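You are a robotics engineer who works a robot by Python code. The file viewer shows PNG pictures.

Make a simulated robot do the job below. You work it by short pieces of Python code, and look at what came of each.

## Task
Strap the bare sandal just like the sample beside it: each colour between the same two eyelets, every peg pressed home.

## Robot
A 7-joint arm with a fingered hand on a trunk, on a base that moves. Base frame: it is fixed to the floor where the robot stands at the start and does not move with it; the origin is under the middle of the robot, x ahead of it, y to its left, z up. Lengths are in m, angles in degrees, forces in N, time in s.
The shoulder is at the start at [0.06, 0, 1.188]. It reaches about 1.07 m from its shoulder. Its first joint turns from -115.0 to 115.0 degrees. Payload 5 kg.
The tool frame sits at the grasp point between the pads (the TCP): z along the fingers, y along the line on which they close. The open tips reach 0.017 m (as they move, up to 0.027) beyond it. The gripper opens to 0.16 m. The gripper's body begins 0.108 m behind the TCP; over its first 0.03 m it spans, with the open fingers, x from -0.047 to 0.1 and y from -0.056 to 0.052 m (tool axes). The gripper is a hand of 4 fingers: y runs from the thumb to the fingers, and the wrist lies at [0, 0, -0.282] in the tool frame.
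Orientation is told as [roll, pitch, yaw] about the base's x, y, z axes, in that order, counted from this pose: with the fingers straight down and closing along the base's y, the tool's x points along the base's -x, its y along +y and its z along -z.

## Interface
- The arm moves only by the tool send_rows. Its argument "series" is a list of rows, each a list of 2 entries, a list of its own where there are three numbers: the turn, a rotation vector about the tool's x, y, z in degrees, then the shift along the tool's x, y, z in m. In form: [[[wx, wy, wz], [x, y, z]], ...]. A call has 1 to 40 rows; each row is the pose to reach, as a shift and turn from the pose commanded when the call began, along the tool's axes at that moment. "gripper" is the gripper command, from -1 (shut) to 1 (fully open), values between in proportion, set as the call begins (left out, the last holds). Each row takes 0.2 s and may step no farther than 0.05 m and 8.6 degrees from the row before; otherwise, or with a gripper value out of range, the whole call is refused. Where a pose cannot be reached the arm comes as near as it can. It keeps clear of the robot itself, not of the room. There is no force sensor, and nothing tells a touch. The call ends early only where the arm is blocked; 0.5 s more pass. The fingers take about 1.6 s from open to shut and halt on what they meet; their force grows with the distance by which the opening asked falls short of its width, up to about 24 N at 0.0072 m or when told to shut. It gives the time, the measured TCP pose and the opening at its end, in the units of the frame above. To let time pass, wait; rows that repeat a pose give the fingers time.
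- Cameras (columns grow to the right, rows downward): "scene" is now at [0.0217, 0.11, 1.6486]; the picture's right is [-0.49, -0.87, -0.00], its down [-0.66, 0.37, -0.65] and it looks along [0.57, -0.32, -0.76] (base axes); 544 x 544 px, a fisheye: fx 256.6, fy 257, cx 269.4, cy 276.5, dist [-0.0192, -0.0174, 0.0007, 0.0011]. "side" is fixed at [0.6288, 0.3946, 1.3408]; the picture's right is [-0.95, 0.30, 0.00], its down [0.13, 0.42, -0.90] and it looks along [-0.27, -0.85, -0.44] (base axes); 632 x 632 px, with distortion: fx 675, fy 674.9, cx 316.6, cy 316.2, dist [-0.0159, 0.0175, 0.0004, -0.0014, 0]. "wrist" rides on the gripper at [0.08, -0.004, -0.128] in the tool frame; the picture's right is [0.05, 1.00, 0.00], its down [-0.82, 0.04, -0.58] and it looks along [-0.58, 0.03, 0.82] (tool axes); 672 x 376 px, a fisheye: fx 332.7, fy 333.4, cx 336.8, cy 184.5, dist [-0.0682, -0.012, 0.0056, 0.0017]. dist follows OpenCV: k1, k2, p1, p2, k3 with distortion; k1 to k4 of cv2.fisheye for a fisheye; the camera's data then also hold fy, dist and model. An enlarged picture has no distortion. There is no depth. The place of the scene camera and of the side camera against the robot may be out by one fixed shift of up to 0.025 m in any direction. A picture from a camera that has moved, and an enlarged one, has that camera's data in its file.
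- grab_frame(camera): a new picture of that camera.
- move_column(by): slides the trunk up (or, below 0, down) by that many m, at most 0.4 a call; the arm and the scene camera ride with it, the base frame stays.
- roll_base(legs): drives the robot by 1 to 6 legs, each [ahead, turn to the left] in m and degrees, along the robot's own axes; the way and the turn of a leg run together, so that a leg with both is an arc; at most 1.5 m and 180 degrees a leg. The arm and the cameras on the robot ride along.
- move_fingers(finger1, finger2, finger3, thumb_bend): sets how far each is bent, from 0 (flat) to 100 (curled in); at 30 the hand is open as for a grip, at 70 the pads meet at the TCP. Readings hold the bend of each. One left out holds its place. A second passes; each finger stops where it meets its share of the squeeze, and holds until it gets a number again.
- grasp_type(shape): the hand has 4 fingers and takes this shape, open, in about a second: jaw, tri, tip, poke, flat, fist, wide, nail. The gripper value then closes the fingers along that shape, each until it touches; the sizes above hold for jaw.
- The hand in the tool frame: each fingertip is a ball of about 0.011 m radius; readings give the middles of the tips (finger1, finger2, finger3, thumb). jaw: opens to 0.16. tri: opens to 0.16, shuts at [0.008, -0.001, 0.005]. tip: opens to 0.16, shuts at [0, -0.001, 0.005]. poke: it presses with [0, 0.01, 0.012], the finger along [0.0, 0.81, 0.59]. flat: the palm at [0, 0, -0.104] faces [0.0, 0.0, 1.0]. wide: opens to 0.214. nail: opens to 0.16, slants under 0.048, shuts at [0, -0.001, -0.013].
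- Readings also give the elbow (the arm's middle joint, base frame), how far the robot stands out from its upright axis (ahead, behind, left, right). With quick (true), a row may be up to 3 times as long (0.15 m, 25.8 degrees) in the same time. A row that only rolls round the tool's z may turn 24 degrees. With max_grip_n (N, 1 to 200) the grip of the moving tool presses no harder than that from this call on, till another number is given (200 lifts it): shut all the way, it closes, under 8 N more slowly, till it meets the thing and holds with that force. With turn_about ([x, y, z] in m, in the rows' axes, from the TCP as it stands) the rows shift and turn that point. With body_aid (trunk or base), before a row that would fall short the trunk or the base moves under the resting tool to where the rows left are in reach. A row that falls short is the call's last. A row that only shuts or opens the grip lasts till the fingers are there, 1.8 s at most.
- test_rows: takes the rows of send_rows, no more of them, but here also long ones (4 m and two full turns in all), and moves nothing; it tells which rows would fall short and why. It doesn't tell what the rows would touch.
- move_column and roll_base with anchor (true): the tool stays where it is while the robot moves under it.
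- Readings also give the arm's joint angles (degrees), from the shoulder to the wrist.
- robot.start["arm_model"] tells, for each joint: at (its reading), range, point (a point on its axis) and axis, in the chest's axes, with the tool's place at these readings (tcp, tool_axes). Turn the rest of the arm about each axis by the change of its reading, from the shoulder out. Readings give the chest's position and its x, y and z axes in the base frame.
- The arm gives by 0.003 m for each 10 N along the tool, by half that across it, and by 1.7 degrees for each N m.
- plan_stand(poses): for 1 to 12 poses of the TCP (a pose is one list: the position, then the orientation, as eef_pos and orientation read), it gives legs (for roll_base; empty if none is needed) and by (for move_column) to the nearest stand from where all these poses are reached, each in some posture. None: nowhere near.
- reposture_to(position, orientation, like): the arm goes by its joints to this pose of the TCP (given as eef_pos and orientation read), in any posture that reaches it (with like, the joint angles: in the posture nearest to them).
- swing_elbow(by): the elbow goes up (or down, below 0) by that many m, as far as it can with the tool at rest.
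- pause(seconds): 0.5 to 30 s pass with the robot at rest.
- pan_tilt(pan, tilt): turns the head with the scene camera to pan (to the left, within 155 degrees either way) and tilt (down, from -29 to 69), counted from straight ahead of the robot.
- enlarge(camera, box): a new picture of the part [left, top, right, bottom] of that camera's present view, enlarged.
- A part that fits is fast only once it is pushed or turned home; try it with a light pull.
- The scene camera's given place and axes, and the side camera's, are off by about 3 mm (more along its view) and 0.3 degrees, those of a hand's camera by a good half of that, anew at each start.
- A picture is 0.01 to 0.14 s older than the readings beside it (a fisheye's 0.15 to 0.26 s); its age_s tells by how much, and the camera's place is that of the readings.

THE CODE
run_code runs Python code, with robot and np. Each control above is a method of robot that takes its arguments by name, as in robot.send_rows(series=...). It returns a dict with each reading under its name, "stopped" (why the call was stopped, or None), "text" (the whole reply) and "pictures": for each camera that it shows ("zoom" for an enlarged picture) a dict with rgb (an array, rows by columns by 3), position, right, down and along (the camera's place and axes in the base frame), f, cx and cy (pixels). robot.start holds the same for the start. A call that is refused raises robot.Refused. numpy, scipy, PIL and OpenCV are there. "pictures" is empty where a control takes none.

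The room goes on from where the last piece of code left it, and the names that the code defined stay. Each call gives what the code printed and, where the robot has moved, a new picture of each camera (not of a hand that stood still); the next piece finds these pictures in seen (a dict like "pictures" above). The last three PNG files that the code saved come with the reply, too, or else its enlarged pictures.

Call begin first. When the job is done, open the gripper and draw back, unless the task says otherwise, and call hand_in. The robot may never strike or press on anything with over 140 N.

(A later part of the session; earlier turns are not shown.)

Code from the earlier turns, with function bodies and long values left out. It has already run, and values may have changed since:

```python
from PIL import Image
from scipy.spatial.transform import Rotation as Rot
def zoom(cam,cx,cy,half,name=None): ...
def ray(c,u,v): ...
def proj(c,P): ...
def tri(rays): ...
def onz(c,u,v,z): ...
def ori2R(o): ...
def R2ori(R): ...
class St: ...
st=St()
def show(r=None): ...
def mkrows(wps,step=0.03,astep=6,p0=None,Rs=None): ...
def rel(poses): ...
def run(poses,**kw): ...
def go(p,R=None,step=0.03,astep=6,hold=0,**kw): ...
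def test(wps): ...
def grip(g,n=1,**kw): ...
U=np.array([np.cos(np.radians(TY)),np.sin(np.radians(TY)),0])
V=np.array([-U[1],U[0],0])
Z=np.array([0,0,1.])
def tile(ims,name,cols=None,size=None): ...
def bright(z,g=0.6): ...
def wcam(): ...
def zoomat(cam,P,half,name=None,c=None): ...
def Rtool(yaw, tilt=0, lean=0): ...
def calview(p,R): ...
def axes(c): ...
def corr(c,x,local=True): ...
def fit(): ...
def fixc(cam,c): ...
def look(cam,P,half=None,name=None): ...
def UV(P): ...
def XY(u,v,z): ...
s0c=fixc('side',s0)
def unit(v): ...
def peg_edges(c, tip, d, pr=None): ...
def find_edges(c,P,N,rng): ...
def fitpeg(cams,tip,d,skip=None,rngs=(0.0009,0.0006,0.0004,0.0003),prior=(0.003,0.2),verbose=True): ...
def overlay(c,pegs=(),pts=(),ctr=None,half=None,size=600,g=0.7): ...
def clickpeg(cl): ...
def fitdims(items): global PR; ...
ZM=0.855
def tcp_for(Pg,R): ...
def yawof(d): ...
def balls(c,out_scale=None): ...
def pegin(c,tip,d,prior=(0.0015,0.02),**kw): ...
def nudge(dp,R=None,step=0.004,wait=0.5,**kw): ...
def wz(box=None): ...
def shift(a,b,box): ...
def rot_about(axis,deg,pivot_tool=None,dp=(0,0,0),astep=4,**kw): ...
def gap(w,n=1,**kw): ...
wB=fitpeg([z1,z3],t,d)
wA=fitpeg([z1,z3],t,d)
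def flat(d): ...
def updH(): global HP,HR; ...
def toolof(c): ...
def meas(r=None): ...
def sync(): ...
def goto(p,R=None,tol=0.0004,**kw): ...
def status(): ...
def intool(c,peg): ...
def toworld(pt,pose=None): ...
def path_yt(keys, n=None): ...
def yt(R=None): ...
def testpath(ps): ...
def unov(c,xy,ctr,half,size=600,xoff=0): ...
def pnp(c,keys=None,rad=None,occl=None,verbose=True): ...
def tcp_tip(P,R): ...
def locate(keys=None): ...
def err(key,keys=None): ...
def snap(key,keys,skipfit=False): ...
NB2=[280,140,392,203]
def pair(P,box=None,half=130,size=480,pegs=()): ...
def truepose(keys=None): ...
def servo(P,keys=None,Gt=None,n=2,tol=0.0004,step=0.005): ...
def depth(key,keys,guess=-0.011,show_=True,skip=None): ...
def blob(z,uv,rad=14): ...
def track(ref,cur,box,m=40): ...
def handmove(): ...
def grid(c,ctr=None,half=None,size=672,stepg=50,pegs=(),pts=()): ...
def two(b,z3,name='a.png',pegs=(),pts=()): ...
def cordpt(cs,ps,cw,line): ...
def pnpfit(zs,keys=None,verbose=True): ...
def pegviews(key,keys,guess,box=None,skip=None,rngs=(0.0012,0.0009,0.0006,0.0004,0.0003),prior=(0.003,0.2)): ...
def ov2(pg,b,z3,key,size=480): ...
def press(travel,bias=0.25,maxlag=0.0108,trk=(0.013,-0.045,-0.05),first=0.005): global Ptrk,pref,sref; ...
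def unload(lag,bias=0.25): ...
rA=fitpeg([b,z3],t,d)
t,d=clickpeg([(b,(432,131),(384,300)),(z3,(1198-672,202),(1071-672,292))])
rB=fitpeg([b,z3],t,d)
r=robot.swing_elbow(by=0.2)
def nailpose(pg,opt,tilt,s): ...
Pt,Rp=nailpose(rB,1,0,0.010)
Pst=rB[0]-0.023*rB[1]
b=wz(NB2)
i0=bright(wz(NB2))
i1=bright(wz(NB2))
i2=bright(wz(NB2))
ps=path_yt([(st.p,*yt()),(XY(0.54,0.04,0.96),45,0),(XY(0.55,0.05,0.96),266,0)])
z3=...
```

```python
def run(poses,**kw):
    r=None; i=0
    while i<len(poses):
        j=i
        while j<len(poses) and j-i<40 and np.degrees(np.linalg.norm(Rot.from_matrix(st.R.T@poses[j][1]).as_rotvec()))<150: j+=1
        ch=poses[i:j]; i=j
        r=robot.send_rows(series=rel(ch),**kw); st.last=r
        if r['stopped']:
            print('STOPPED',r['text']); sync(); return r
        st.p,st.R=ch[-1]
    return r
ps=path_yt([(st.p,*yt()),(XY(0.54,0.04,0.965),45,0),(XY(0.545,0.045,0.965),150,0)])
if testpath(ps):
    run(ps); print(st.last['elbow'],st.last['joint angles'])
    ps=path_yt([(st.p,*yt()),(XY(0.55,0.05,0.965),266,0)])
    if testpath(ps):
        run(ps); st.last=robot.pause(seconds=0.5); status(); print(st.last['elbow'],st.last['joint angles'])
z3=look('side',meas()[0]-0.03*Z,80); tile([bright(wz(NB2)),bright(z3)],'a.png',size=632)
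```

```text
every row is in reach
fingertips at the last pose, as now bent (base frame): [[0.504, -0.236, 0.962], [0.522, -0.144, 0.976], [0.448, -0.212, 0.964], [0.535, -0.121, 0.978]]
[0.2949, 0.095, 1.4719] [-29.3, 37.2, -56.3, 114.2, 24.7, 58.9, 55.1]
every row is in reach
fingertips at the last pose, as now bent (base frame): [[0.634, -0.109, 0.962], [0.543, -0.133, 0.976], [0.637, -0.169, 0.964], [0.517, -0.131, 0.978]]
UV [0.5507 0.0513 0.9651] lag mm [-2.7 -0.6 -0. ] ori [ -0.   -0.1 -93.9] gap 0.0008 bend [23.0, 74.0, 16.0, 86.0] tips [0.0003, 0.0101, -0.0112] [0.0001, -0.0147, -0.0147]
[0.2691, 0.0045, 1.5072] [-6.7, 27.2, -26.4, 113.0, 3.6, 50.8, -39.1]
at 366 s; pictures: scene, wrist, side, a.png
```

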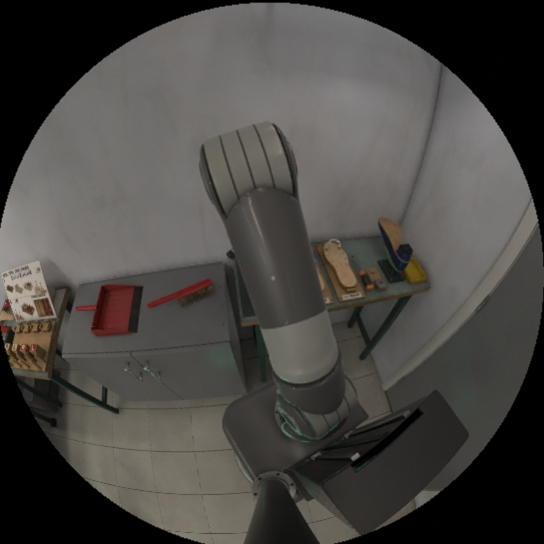

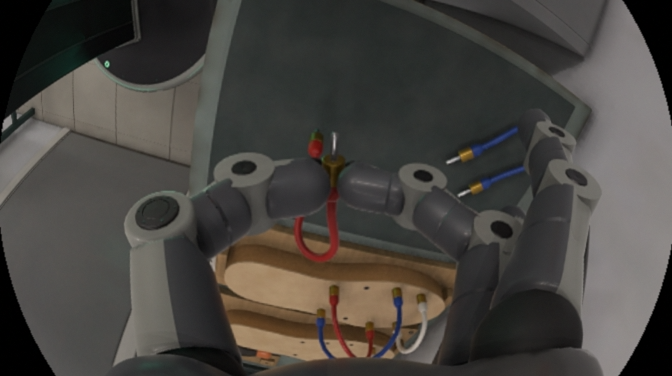

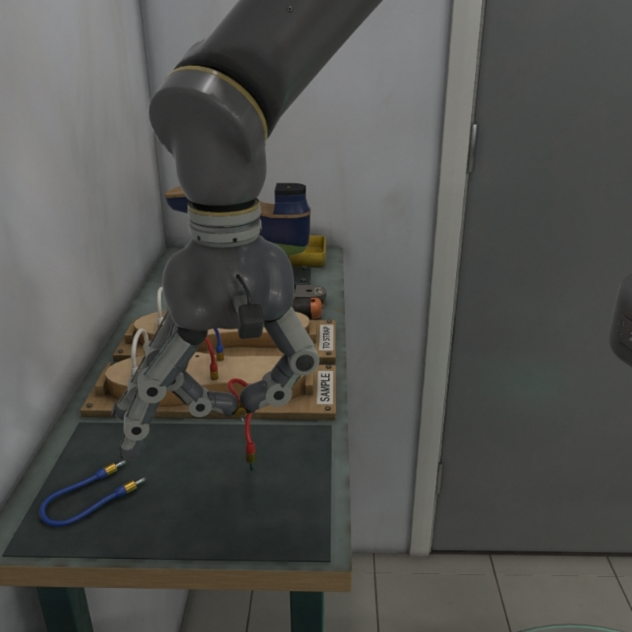

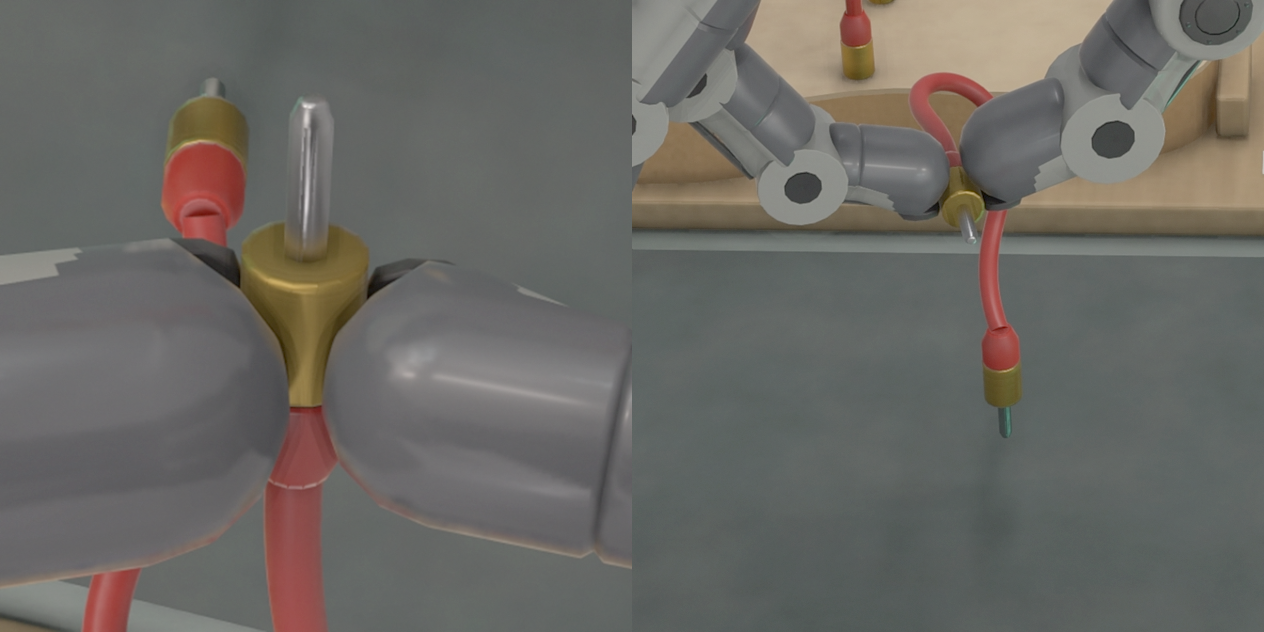

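```python
b=wz(NB2); P,e=tri([ray(b,212*672/632,80*672/632),ray(z3,1005-632,434)]); p,R=meas(); print(UV(P),UV(P-p),e)
dang=P-p; st.off=st.p-p
land=XY(0.512,0.095,ZM+0.002)
go(land-dang+0.012*Z+st.off,step=0.01); nudge(-0.014*Z,step=0.004); z1=look('side',XY(0.54,0.06,0.88),80)
go(XY(0.550,0.072,0.868)+st.off,step=0.005); st.last=robot.pause(seconds=0.5); status()
z2=look('side',XY(0.54,0.06,0.88),80); tile([bright(z1),bright(z2)],'a.png',size=632)
```

```text
[0.5423 0.0261 0.8772] [-0.0085 -0.0252 -0.0878] [np.float64(0.0005062804744835442), np.float64(0.0005062804744834011)]
UV [0.5487 0.0707 0.8679] lag mm [1.3 1.3 0.1] ori [ -0.1  -0.2 -93.9] gap 0.0008 bend [23.0, 74.0, 16.0, 86.0] tips [0.0003, 0.0101, -0.0112] [-0.0003, -0.014, -0.0137]
at 375 s; pictures: scene, wrist, side, a.png
```

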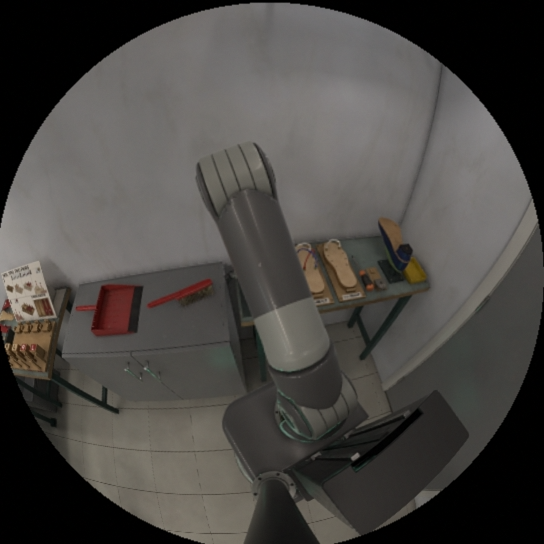

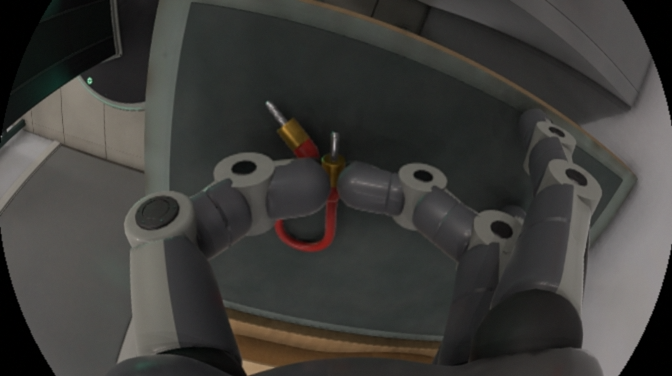

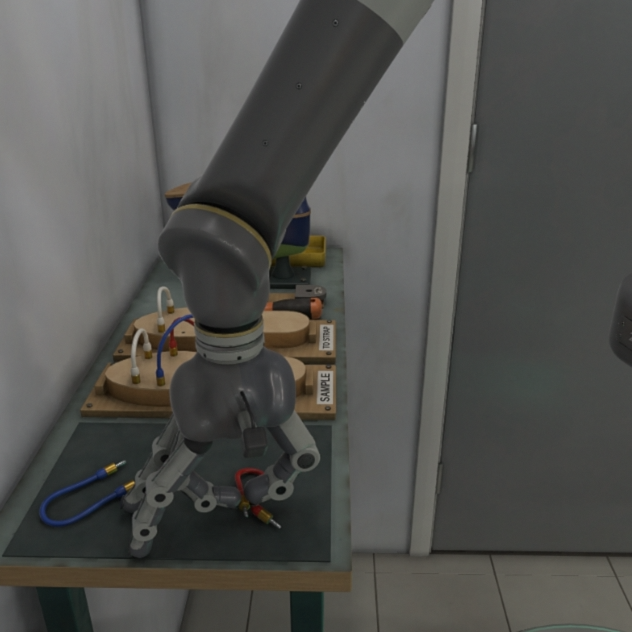

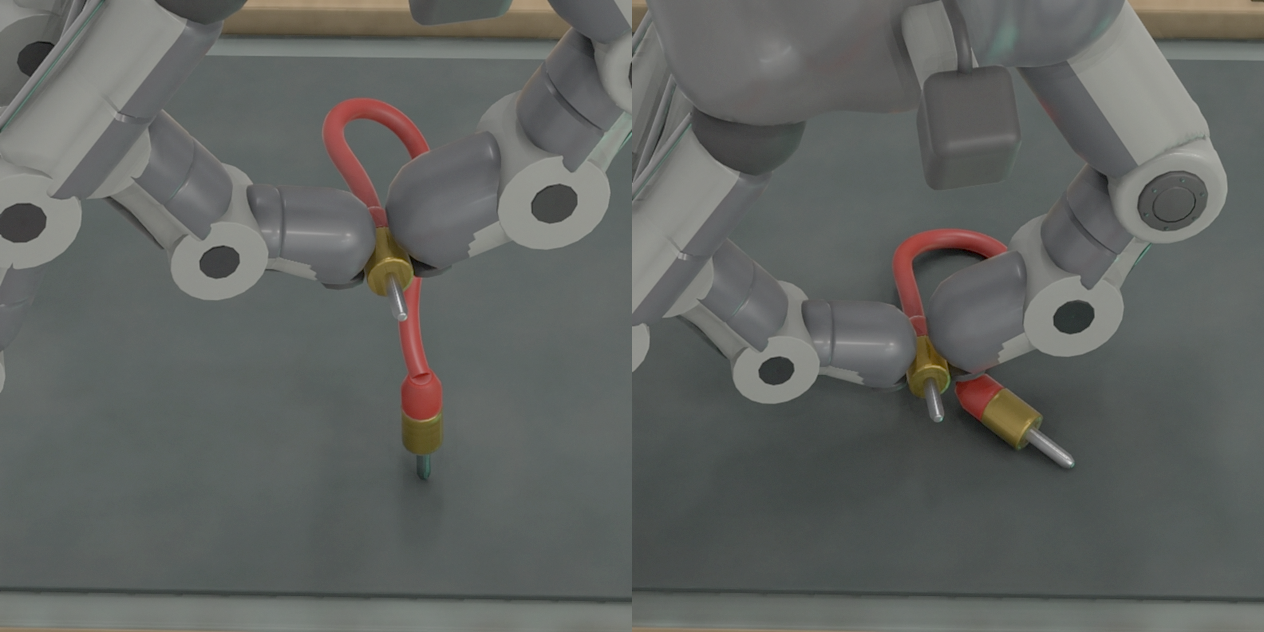

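```python
def yt(R=None):
    R=st.R if R is None else R
    y=yawof(R[:,1])-90
    if y<-60: y+=360
    Rl=Rot.from_euler('z',-y,degrees=True).as_matrix()@R
    return y,np.degrees(np.arctan2(Rl[0,2],-Rl[2,2]))
print(yt())
nudge(0.008*Z)
ks=[(st.p,*yt()),(XY(0.557,0.050,0.876)+st.off,280,0),(XY(0.560,0.030,0.876)+st.off,282,0)]
ps=mkrows([(k[0],Rtool(k[1],k[2])) for k in ks[1:]],step=0.005,astep=3); run(ps); st.last=robot.pause(seconds=0.5); status()
z2=look('side',XY(0.56,0.04,0.86),100); tile([bright(z2)],'a.png',size=632)
```

```text
(np.float64(266.0), np.float64(0.0))
UV [0.5589 0.0284 0.8758] lag mm [1.1 1.6 0.2] ori [ -0.1  -0.2 -77.9] gap 0.0016 bend [23.0, 74.0, 16.0, 60.0] tips [0.0009, 0.0101, -0.0117] [0.0005, -0.0169, -0.014]
at 379 s; pictures: scene, wrist, side, a.png
```

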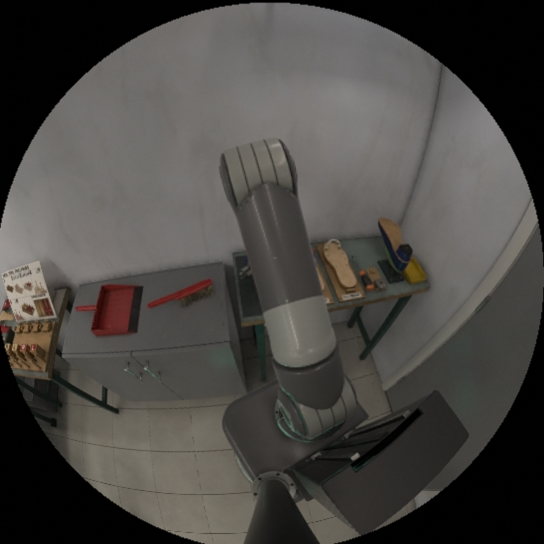

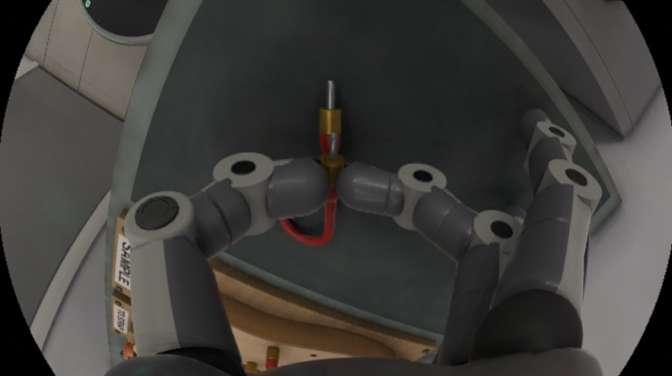

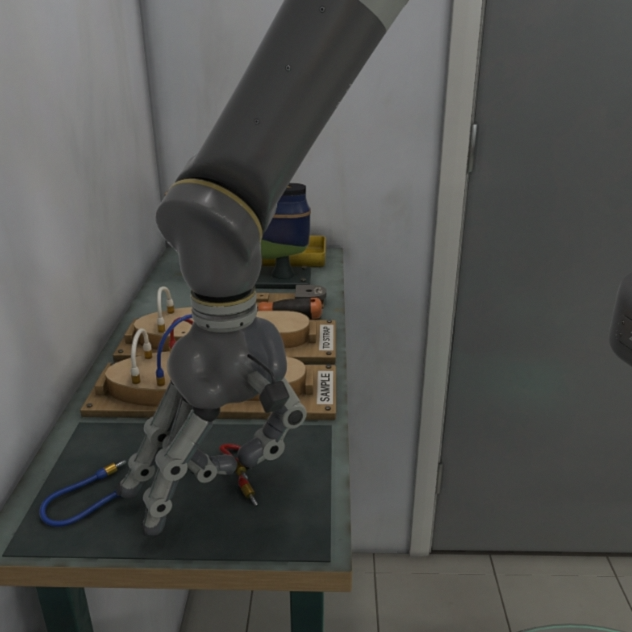

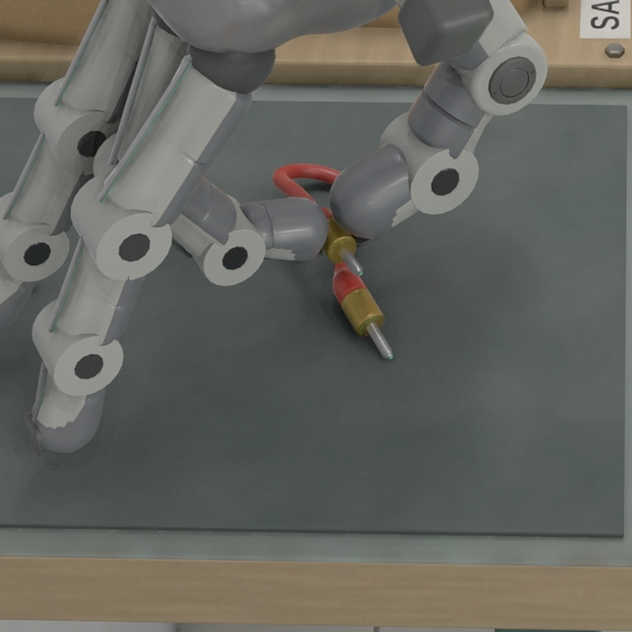

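```python
robot.move_fingers(finger1=0,finger3=0); st.last=robot.pause(seconds=0.5); status()
nudge(0.026*st.R[:,1]+0.012*st.R[:,0]-0.008*Z,step=0.004); status()
z1=look('side',XY(0.58,0.04,0.86),100); b=look('wrist',meas()[0],130)
tile([bright(b),bright(z1)],'a.png',size=632)
```

```text
UV [0.5589 0.0285 0.8759] lag mm [1.1 1.5 0.1] ori [ -0.1  -0.2 -77.9] gap 0.1151 bend [14.0, 74.0, 14.0, 60.0] tips [0.0009, 0.0101, -0.0117] [0.0005, -0.0169, -0.014]
UV [0.5745 0.0531 0.8682] lag mm [ 1.6  0.6 -0.2] ori [ -0.3  -0.1 -77.9] gap 0.1151 bend [14.0, 74.0, 14.0, 60.0] tips [0.0009, 0.0101, -0.0117] [0.0005, -0.0169, -0.014]
at 383 s; pictures: scene, wrist, side, a.png
```

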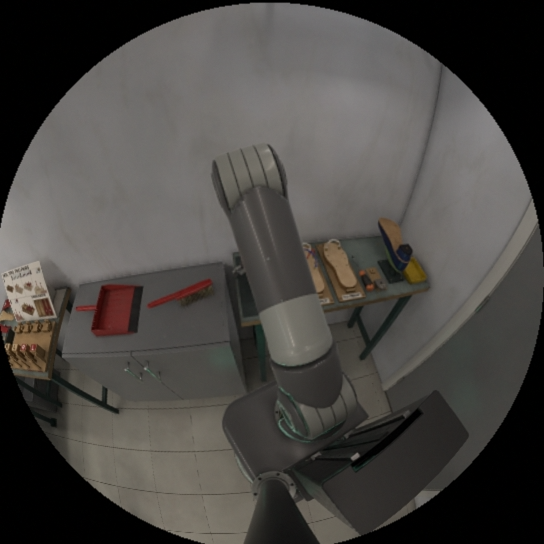

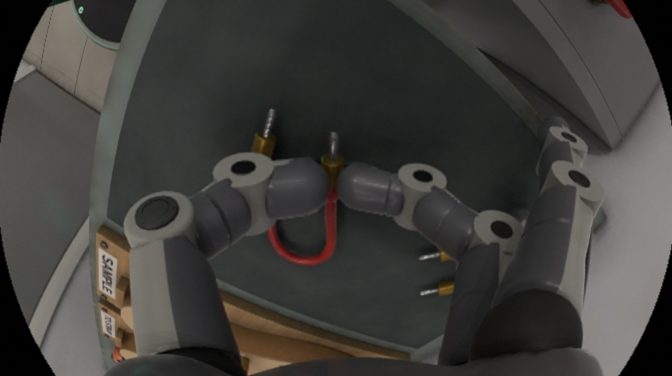

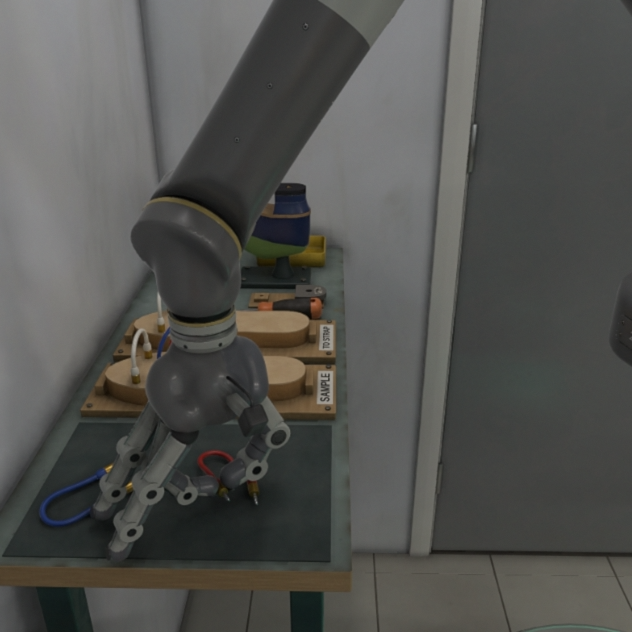

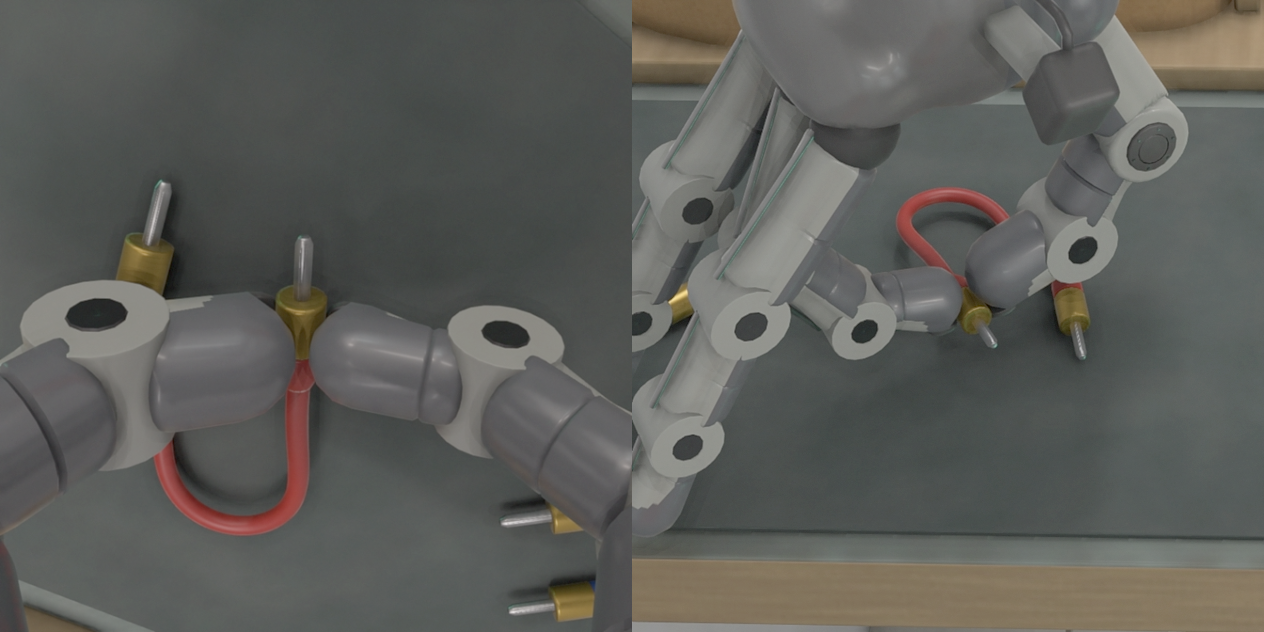

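```python
nudge(0.005*st.R[:,1]+0.004*Z,step=0.004)
gap(0.014); status(); print(st.last['shape'],st.last['fingertips'])
nudge(0.09*Z,step=0.015,wait=0)
ps=path_yt([(st.p,*yt()),(XY(0.54,0.04,0.97),180,0)]); run(ps)
ps=path_yt([(st.p,*yt()),(XY(0.53,0.04,0.95),85,0)]); run(ps); gap(0.06); status(); print(st.last['elbow'],st.last['joint angles'])
Pc=XY(0.555,0.045,0.86); b=look('wrist',Pc,90); z3=look('side',Pc,53); two(b,z3)
```

```text
UV [0.5779 0.0561 0.8723] lag mm [ 2.5  0.1 -0.3] ori [ -0.2  -0.1 -77.9] gap 0.0139 bend [1.0, 72.0, 7.0, 57.0] tips [0.0, 0.0171, -0.0114] [-0.0004, -0.02, -0.0143]
nail [[0.0294, 0.1245, -0.0144], [0.0, 0.0171, -0.0114], [-0.0303, 0.1169, -0.0083], [-0.0004, -0.02, -0.0143]]
UV [0.5287 0.0393 0.9488] lag mm [2.  2.  1.3] ori [-0.1  0.1 85.2] gap 0.0602 bend [1.0, 57.0, 1.0, 42.0] tips [-0.0005, 0.0391, -0.0024] [-0.0007, -0.0432, -0.0046]
[0.3194, 0.1544, 1.4241] [-37.4, 48.4, -69.4, 117.2, 37.9, 67.2, 104.6]
at 398 s; pictures: scene, wrist, side, a.png
```

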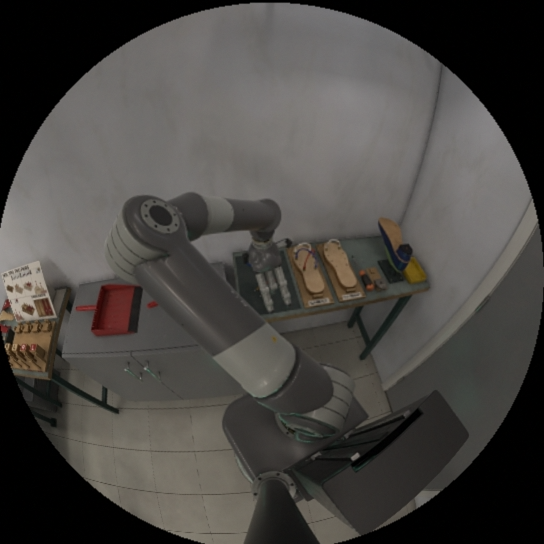

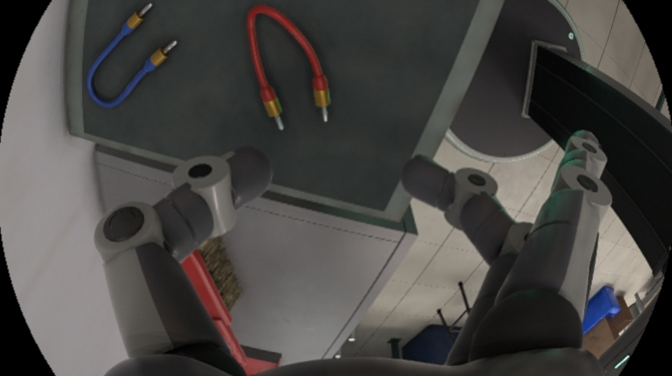

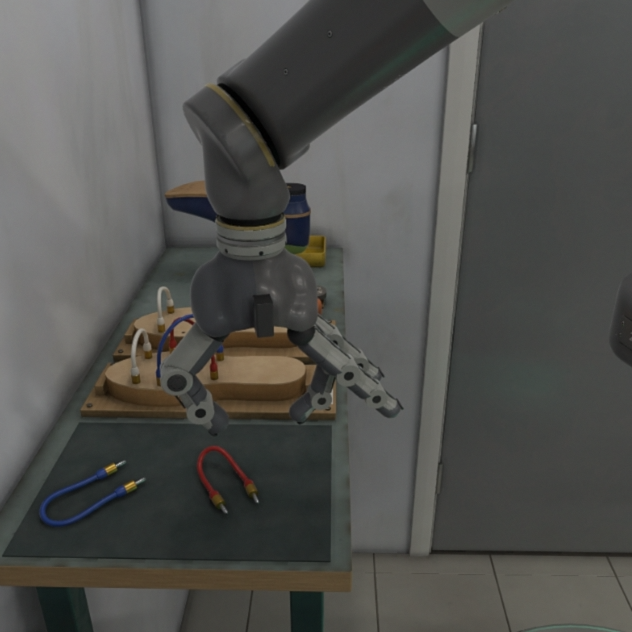

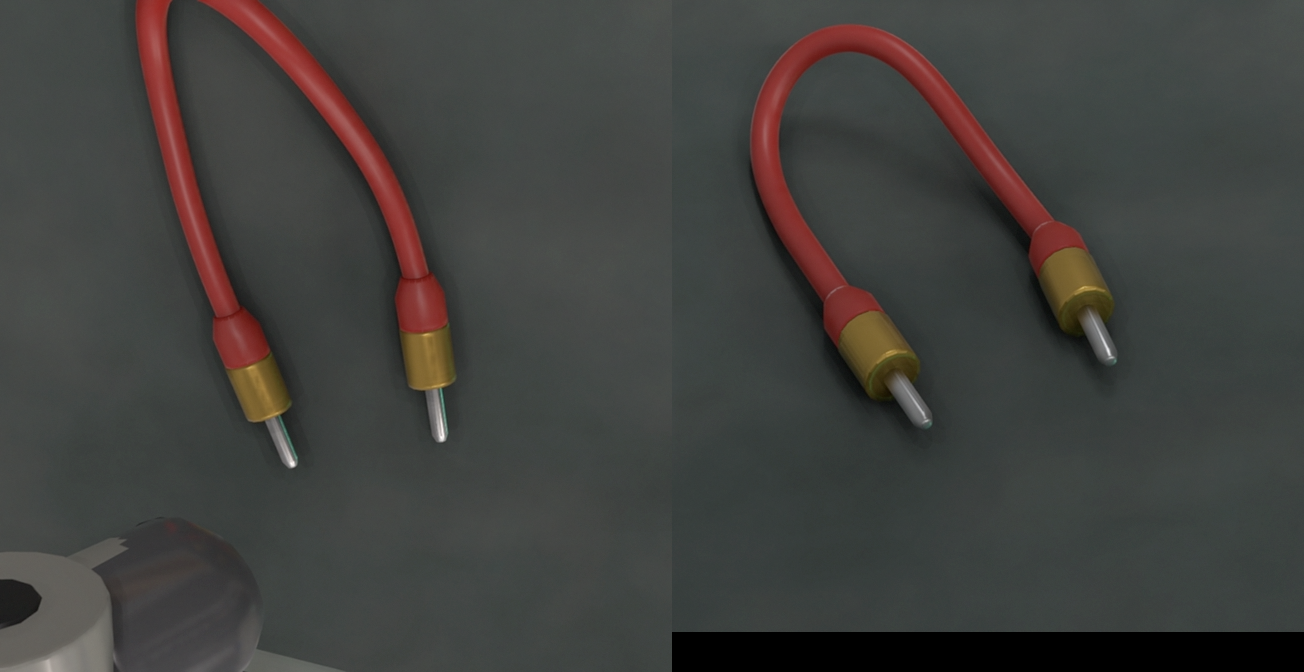

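```python
t,d=clickpeg([(b,(441,439),(414,276)),(z3,(1111-672,359),(1042-672,230))]); rA=fitpeg([b,z3],t,d)
t,d=clickpeg([(b,(293,464),(226,313)),(z3,(926-672,423),(836-672,296))]); rB=fitpeg([b,z3],t,d)
mA=rA[0]-0.026*rA[1]; mB=rB[0]-0.026*rB[1]; print(UV(mA),UV(mB),np.linalg.norm(mA-mB))
r=robot.grasp_type(shape='tip'); st.last=r; gap(0.05); ft=np.array(st.last['fingertips']); print(ft)
Rq=Rtool(yawof(flat(rA[1])),0); TH=np.array([0,-0.038,0.004])
mid=mA-0.016*Rq[:,1]; mid[2]=ZM+0.0155
goto(mid+0.02*Z-Rq@TH,Rq,step=0.01); status()
b=look('wrist',mid,100); z3=look('side',mid,53); two(b,z3,pegs=[rA,rB],pts=balls(b)+[mid])
```

```text
click len 0.0351 [0.0001 0.0001 0.0003 0.0003]
fit n [57, 56] med res px 0.31 tipUV [0.5332 0.0563 0.8603] dUV [-0.4056  0.914   0.0019]
click len 0.0351 [0.0001 0.0001 0.0003 0.0003]
fit n [57, 56] med res px 0.25 tipUV [0.5625 0.0717 0.86  ] dUV [-0.5433  0.8394 -0.0149]
[0.5437 0.0325 0.8603] [0.5766 0.0499 0.8604] 0.037200439685549834
[[ 0.0299  0.1177 -0.0092]
 [ 0.0001  0.0351  0.0061]
 [-0.0301  0.1245 -0.0142]
 [-0.0001 -0.0371  0.0042]]
UV [0.5231 0.0236 0.8941] lag mm [ 0.5 -0.   0.4] ori [-0.  -0.1 94.7] gap 0.0502 bend [1.0, 58.0, 1.0, 58.0] tips [0.0001, 0.0351, 0.0061] [-0.0001, -0.0371, 0.0042]
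at 406 s; pictures: scene, wrist, side, a.png
```

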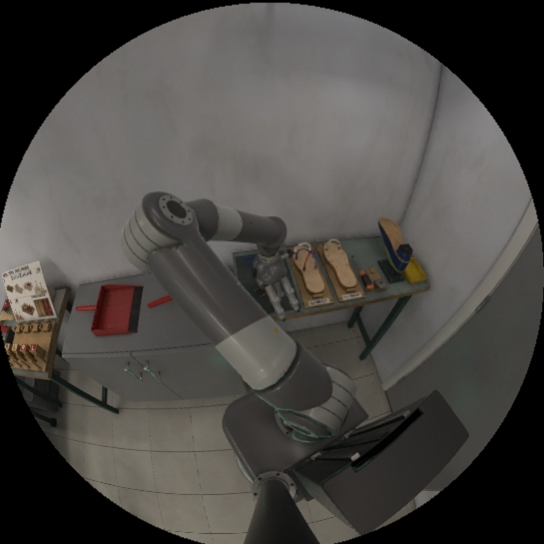

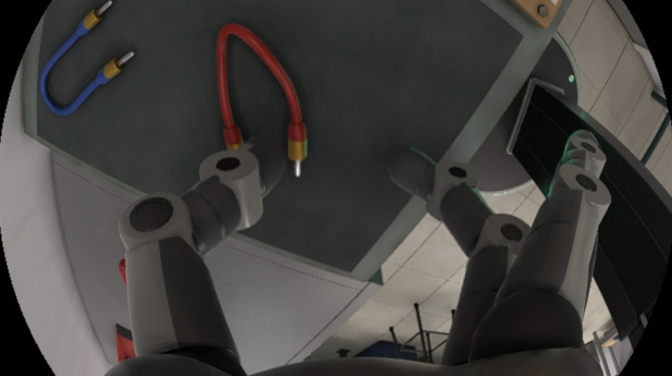

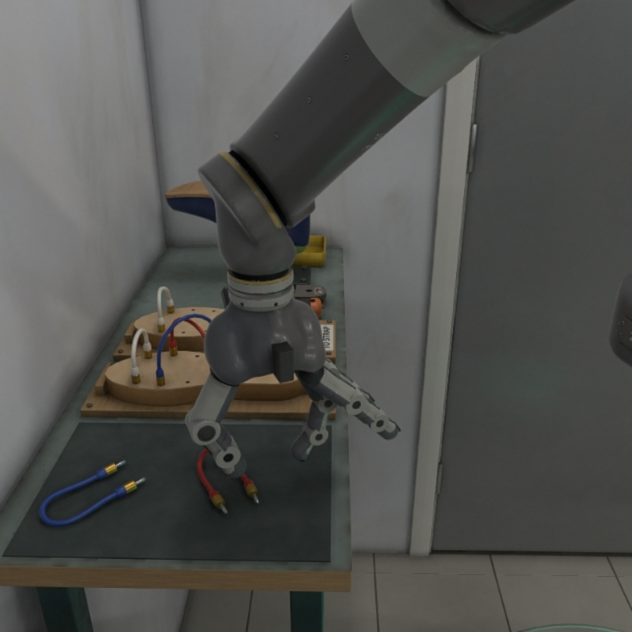

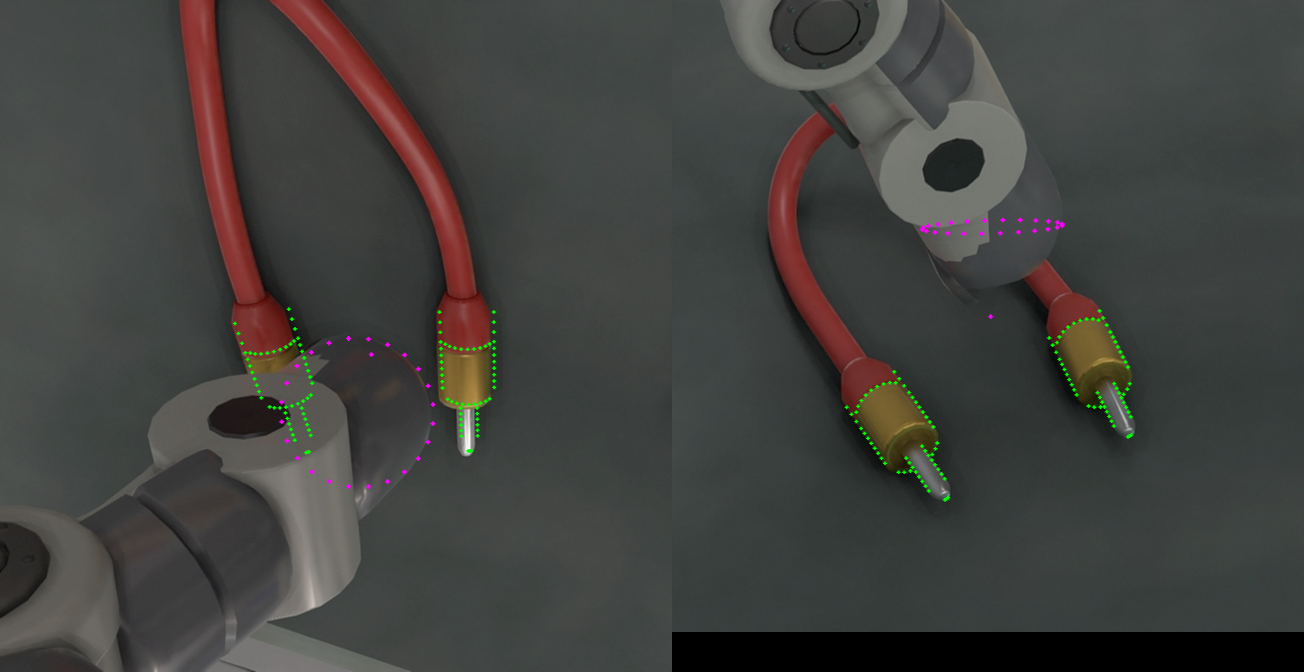

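```python
nudge(-0.020*Z,step=0.004); status()
nudge(-0.030*U-0.004*V,step=0.004); status()
nudge(0.004*U); nudge(0.06*Z,step=0.01)
r=robot.grasp_type(shape='nail'); st.last=r; gap(0.06)
goto(XY(0.52,0.03,0.95),Rtool(85,-10),step=0.02)
Pc=XY(0.54,0.03,0.86); b=look('wrist',Pc,90); z3=look('side',Pc,53); two(b,z3)
```

```text
UV [0.5227 0.0231 0.8746] lag mm [ 0.9  0.5 -0.1] ori [ 0.1 -0.1 95.2] gap 0.0502 bend [1.0, 58.0, 1.0, 58.0] tips [0.0001, 0.0351, 0.0061] [-0.0001, -0.0371, 0.0042]
UV [0.4946 0.0186 0.8745] lag mm [-1.  1. -0.] ori [-0.  -0.  95.2] gap 0.0506 bend [1.0, 58.0, 1.0, 57.0] tips [0.0001, 0.0351, 0.0061] [-0.0004, -0.0378, 0.0039]
at 420 s; pictures: scene, wrist, side, a.png
```

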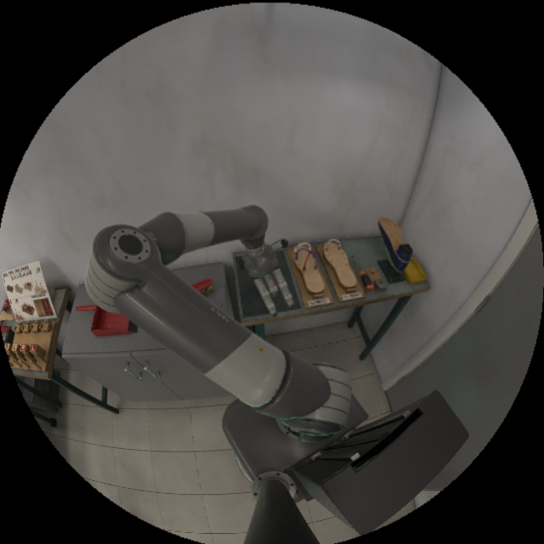

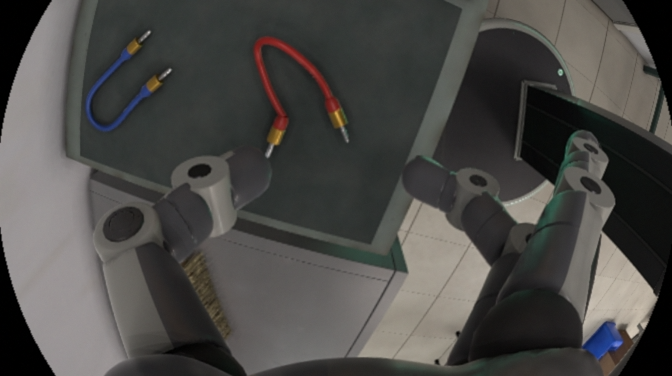

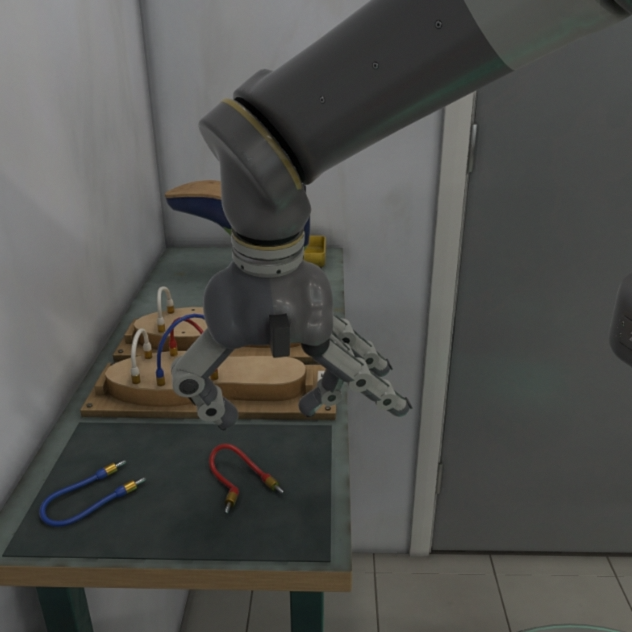

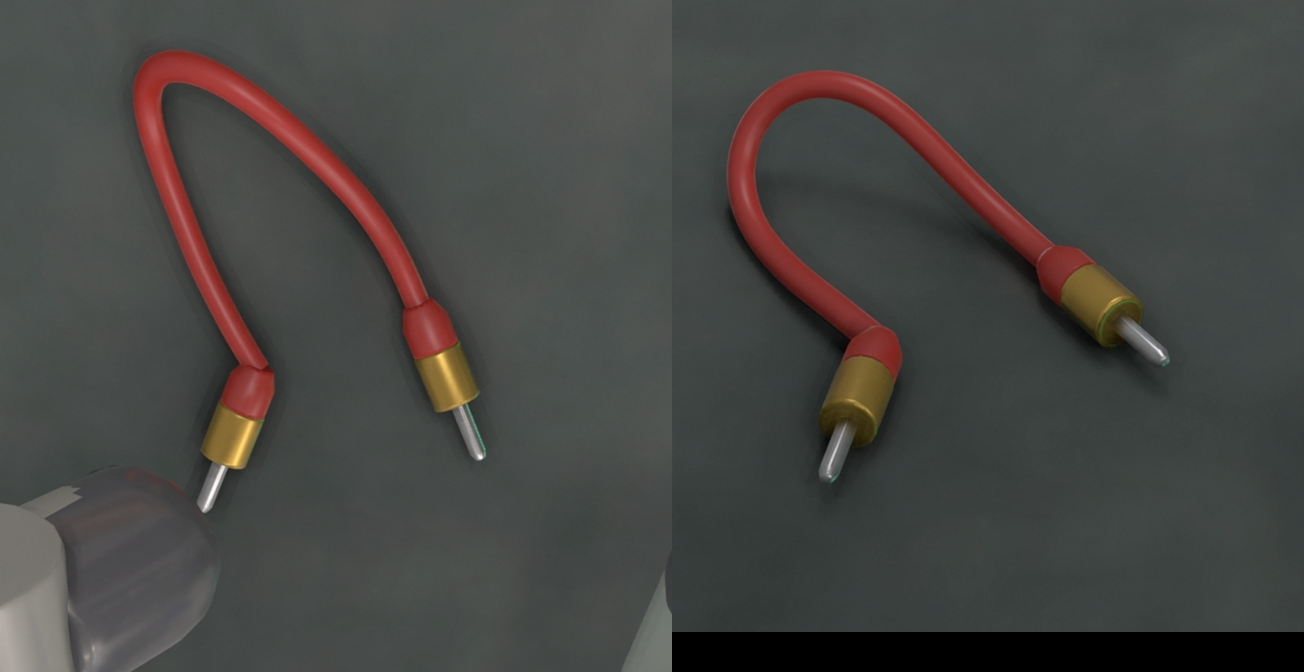

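```python
t,d=clickpeg([(b,(481,457),(416,304)),(z3,(1165-672,360),(1047-672,258))]); rA=fitpeg([b,z3],t,d)
t,d=clickpeg([(b,(204,509),(256,371)),(z3,(828-672,478),(878-672,333))]); rB=fitpeg([b,z3],t,d)
def segd(a,b,c,d):
    s=np.linspace(0,1,25)[:,None]; A=a+(b-a)*s; B=c+(d-c)*s
    return np.sqrt(((A[:,None]-B[None])**2).sum(-1)).min()
for n,p in dict(boardFL=(335,416),boardBL=(82,414)).items(): print(n,UV(onz(s0c,*p,0.853)))
for dy in(0,-15,-25,-35):
    dd=Rot.from_euler('z',dy,degrees=True).apply(rA[1]); P0=rA[0]-0.024*rA[1]
    Pt,Rp=nailpose((P0+0.024*dd,dd),2,20,0.011)
    W_=lambda v:Pt+Rp@np.array(v)
    print(dy,round(yt(Rp)[0]),'thumb-rB clearance mm',round(1000*(segd(W_([0,-0.0228,-0.014]),W_([0,-0.045,-0.0216]),rB[0]-0.013*rB[1],rB[0]-0.033*rB[1])-0.017),1),'f1',UV(W_([0.03,0.124,-0.014])),'f3',UV(W_([-0.03,0.124,-0.014])))
```

```text
click len 0.0351 [0.0003 0.0003 0.0005 0.0005]
fit n [57, 56] med res px 0.35 tipUV [0.508  0.0423 0.8611] dUV [-0.6353  0.7722  0.0001]
click len 0.034 [0.0005 0.0005 0.0005 0.0005]
fit n [57, 34] med res px 0.21 tipUV [0.5623 0.0705 0.8628] dUV [ 0.1476  0.9879 -0.0475]
boardFL [ 0.4536 -0.1081  0.853 ]
boardBL [ 0.7686 -0.1069  0.853 ]
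0 110 thumb-rB clearance mm -9.1 f1 [ 0.4471 -0.081   0.8565] f3 [ 0.4113 -0.0374  0.877 ]
-15 95 thumb-rB clearance mm -8.6 f1 [ 0.4226 -0.0577  0.8565] f3 [ 0.3993 -0.0064  0.877 ]
-25 85 thumb-rB clearance mm -4.0 f1 [ 0.41   -0.039   0.8565] f3 [0.3959 0.0156 0.877 ]
-35 75 thumb-rB clearance mm 1.2 f1 [ 0.4008 -0.0184  0.8565] f3 [0.3965 0.0378 0.877 ]
at 420 s; pictures: none, as the robot has not moved
```

```python
def clear(pg,other,dy,tilt,s,opt=2):
    dd=Rot.from_euler('z',dy,degrees=True).apply(flat(pg[1])); P0=pg[0]-(0.013+s)*pg[1]
    Pt,Rp=nailpose((P0+(0.013+s)*dd,dd),opt,tilt,s); Pt=Pt+0.005*np.sin(np.radians(tilt))*Z+0.001*Z
    W_=lambda v:Pt+Rp@np.array(v)
    o0=other[0].copy(); o0[2]=0.860; od=flat(other[1])
    th=min(segd(W_([0,-0.020,-0.014]),W_([0,-0.042,-0.0216]),o0-0.013*od,o0-0.033*od)-0.017,segd(W_([0,-0.042,-0.0216]),W_([0,-0.055,-0.055]),o0-0.013*od,o0-0.033*od)-0.017)
    return Pt,Rp,th,UV(W_([0.03,0.124,-0.014]))
for tilt in(0,10,15):
  for s in(0.004,0.006,0.008):
    print(tilt,s,[ (dy,round(clear(rA,rB,dy,tilt,s)[2]*1000,1)) for dy in(10,0,-10)],clear(rA,rB,0,tilt,s)[3])
print('white was',clear(wB,wA,0,25,0.005)[2])
```

```text
0 0.004 [(10, np.float64(5.2)), (0, np.float64(1.8)), (-10, np.float64(-0.3))] [ 0.4411 -0.0737  0.8685]
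0 0.006 [(10, np.float64(4.2)), (0, np.float64(1.1)), (-10, np.float64(-0.9))] [ 0.4424 -0.0752  0.8685]
0 0.008 [(10, np.float64(3.3)), (0, np.float64(0.4)), (-10, np.float64(-1.5))] [ 0.4436 -0.0767  0.8685]
10 0.004 [(10, np.float64(3.7)), (0, np.float64(1.1)), (-10, np.float64(-0.6))] [ 0.4422 -0.075   0.864 ]
10 0.006 [(10, np.float64(2.9)), (0, np.float64(0.4)), (-10, np.float64(-1.1))] [ 0.4435 -0.0765  0.864 ]
10 0.008 [(10, np.float64(2.1)), (0, np.float64(-0.2)), (-10, np.float64(-1.7))] [ 0.4447 -0.0781  0.864 ]
15 0.004 [(10, np.float64(3.0)), (0, np.float64(0.6)), (-10, np.float64(-0.9))] [ 0.4425 -0.0754  0.8616]
15 0.006 [(10, np.float64(2.2)), (0, np.float64(0.0)), (-10, np.float64(-1.4))] [ 0.4438 -0.0769  0.8616]
15 0.008 [(10, np.float64(1.5)), (0, np.float64(-0.6)), (-10, np.float64(-1.9))] [ 0.4451 -0.0785  0.8616]
white was -0.0010554516720134646
at 420 s; pictures: none, as the robot has not moved
```

```python
c1=robot.grab_frame(camera='scene')['pictures']['scene']; c2=robot.grab_frame(camera='side')['pictures']['side']; c3=robot.grab_frame(camera='wrist')['pictures']['wrist']
tile([bright(c1,0.8),bright(c2,0.8)],'a.png',size=632)
Image.fromarray(bright(c3,0.8)).save('b.png')
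b=look('wrist',(rA[0]+rB[0])/2-0.02*rA[1],130); z3=look('side',(rA[0]+rB[0])/2,80)
two(b,z3,'c.png',pegs=[rA,rB])
for dy in (-10,0,10,20):
    for tilt in (0,10):
        for s in (0.004,0.006):
            Pt,Rp,th,f1=clear(rA,rB,dy,tilt,s); print(dy,tilt,s,UV(Pt),round(th*1000,1),f1,yt(Rp))
```

```text
-10 0 0.004 [0.5177 0.0285 0.8545] -0.3 [ 0.4244 -0.0586  0.8685] (np.float64(100.4459018988963), np.float64(0.0))
-10 0 0.006 [0.5189 0.0269 0.8545] -0.9 [ 0.4257 -0.0601  0.8685] (np.float64(100.4459018988963), np.float64(0.0))
-10 10 0.004 [0.5175 0.0287 0.8554] -0.6 [ 0.4253 -0.0601  0.864 ] (np.float64(100.4459018988963), np.float64(9.999999999999998))
-10 10 0.006 [0.5188 0.0272 0.8554] -1.1 [ 0.4266 -0.0616  0.864 ] (np.float64(100.4459018988963), np.float64(9.999999999999998))
0 0 0.004 [0.5178 0.0283 0.8545] 1.8 [ 0.4411 -0.0737  0.8685] (np.float64(110.44590189889632), np.float64(0.0))
0 0 0.006 [0.5191 0.0268 0.8545] 1.1 [ 0.4424 -0.0752  0.8685] (np.float64(110.44590189889632), np.float64(0.0))
0 10 0.004 [0.5176 0.0285 0.8554] 1.1 [ 0.4422 -0.075   0.864 ] (np.float64(110.44590189889632), np.float64(10.000000000000002))
0 10 0.006 [0.5189 0.027  0.8554] 0.4 [ 0.4435 -0.0765  0.864 ] (np.float64(110.44590189889632), np.float64(10.000000000000002))
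10 0 0.004 [0.518  0.0281 0.8545] 5.2 [ 0.4601 -0.0856  0.8685] (np.float64(120.44590189889635), np.float64(0.0))
10 0 0.006 [0.5192 0.0266 0.8545] 4.2 [ 0.4614 -0.0871  0.8685] (np.float64(120.44590189889635), np.float64(0.0))
10 10 0.004 [0.5178 0.0283 0.8554] 3.7 [ 0.4614 -0.0867  0.864 ] (np.float64(120.44590189889635), np.float64(9.999999999999996))
10 10 0.006 [0.519  0.0268 0.8554] 2.9 [ 0.4627 -0.0882  0.864 ] (np.float64(120.44590189889635), np.float64(9.999999999999996))
20 0 0.004 [0.5181 0.028  0.8545] 10.2 [ 0.4809 -0.094   0.8685] (np.float64(130.44590189889632), np.float64(0.0))
20 0 0.006 [0.5194 0.0265 0.8545] 8.9 [ 0.4822 -0.0956  0.8685] (np.float64(130.44590189889632), np.float64(0.0))
20 10 0.004 [0.5179 0.0281 0.8554] 7.9 [ 0.4824 -0.0949  0.864 ] (np.float64(130.44590189889632), np.float64(9.999999999999998))
20 10 0.006 [0.5192 0.0266 0.8554] 6.8 [ 0.4837 -0.0964  0.864 ] (np.float64(130.44590189889632), np.float64(9.999999999999998))
at 420 s; pictures: a.png, b.png, c.png
```

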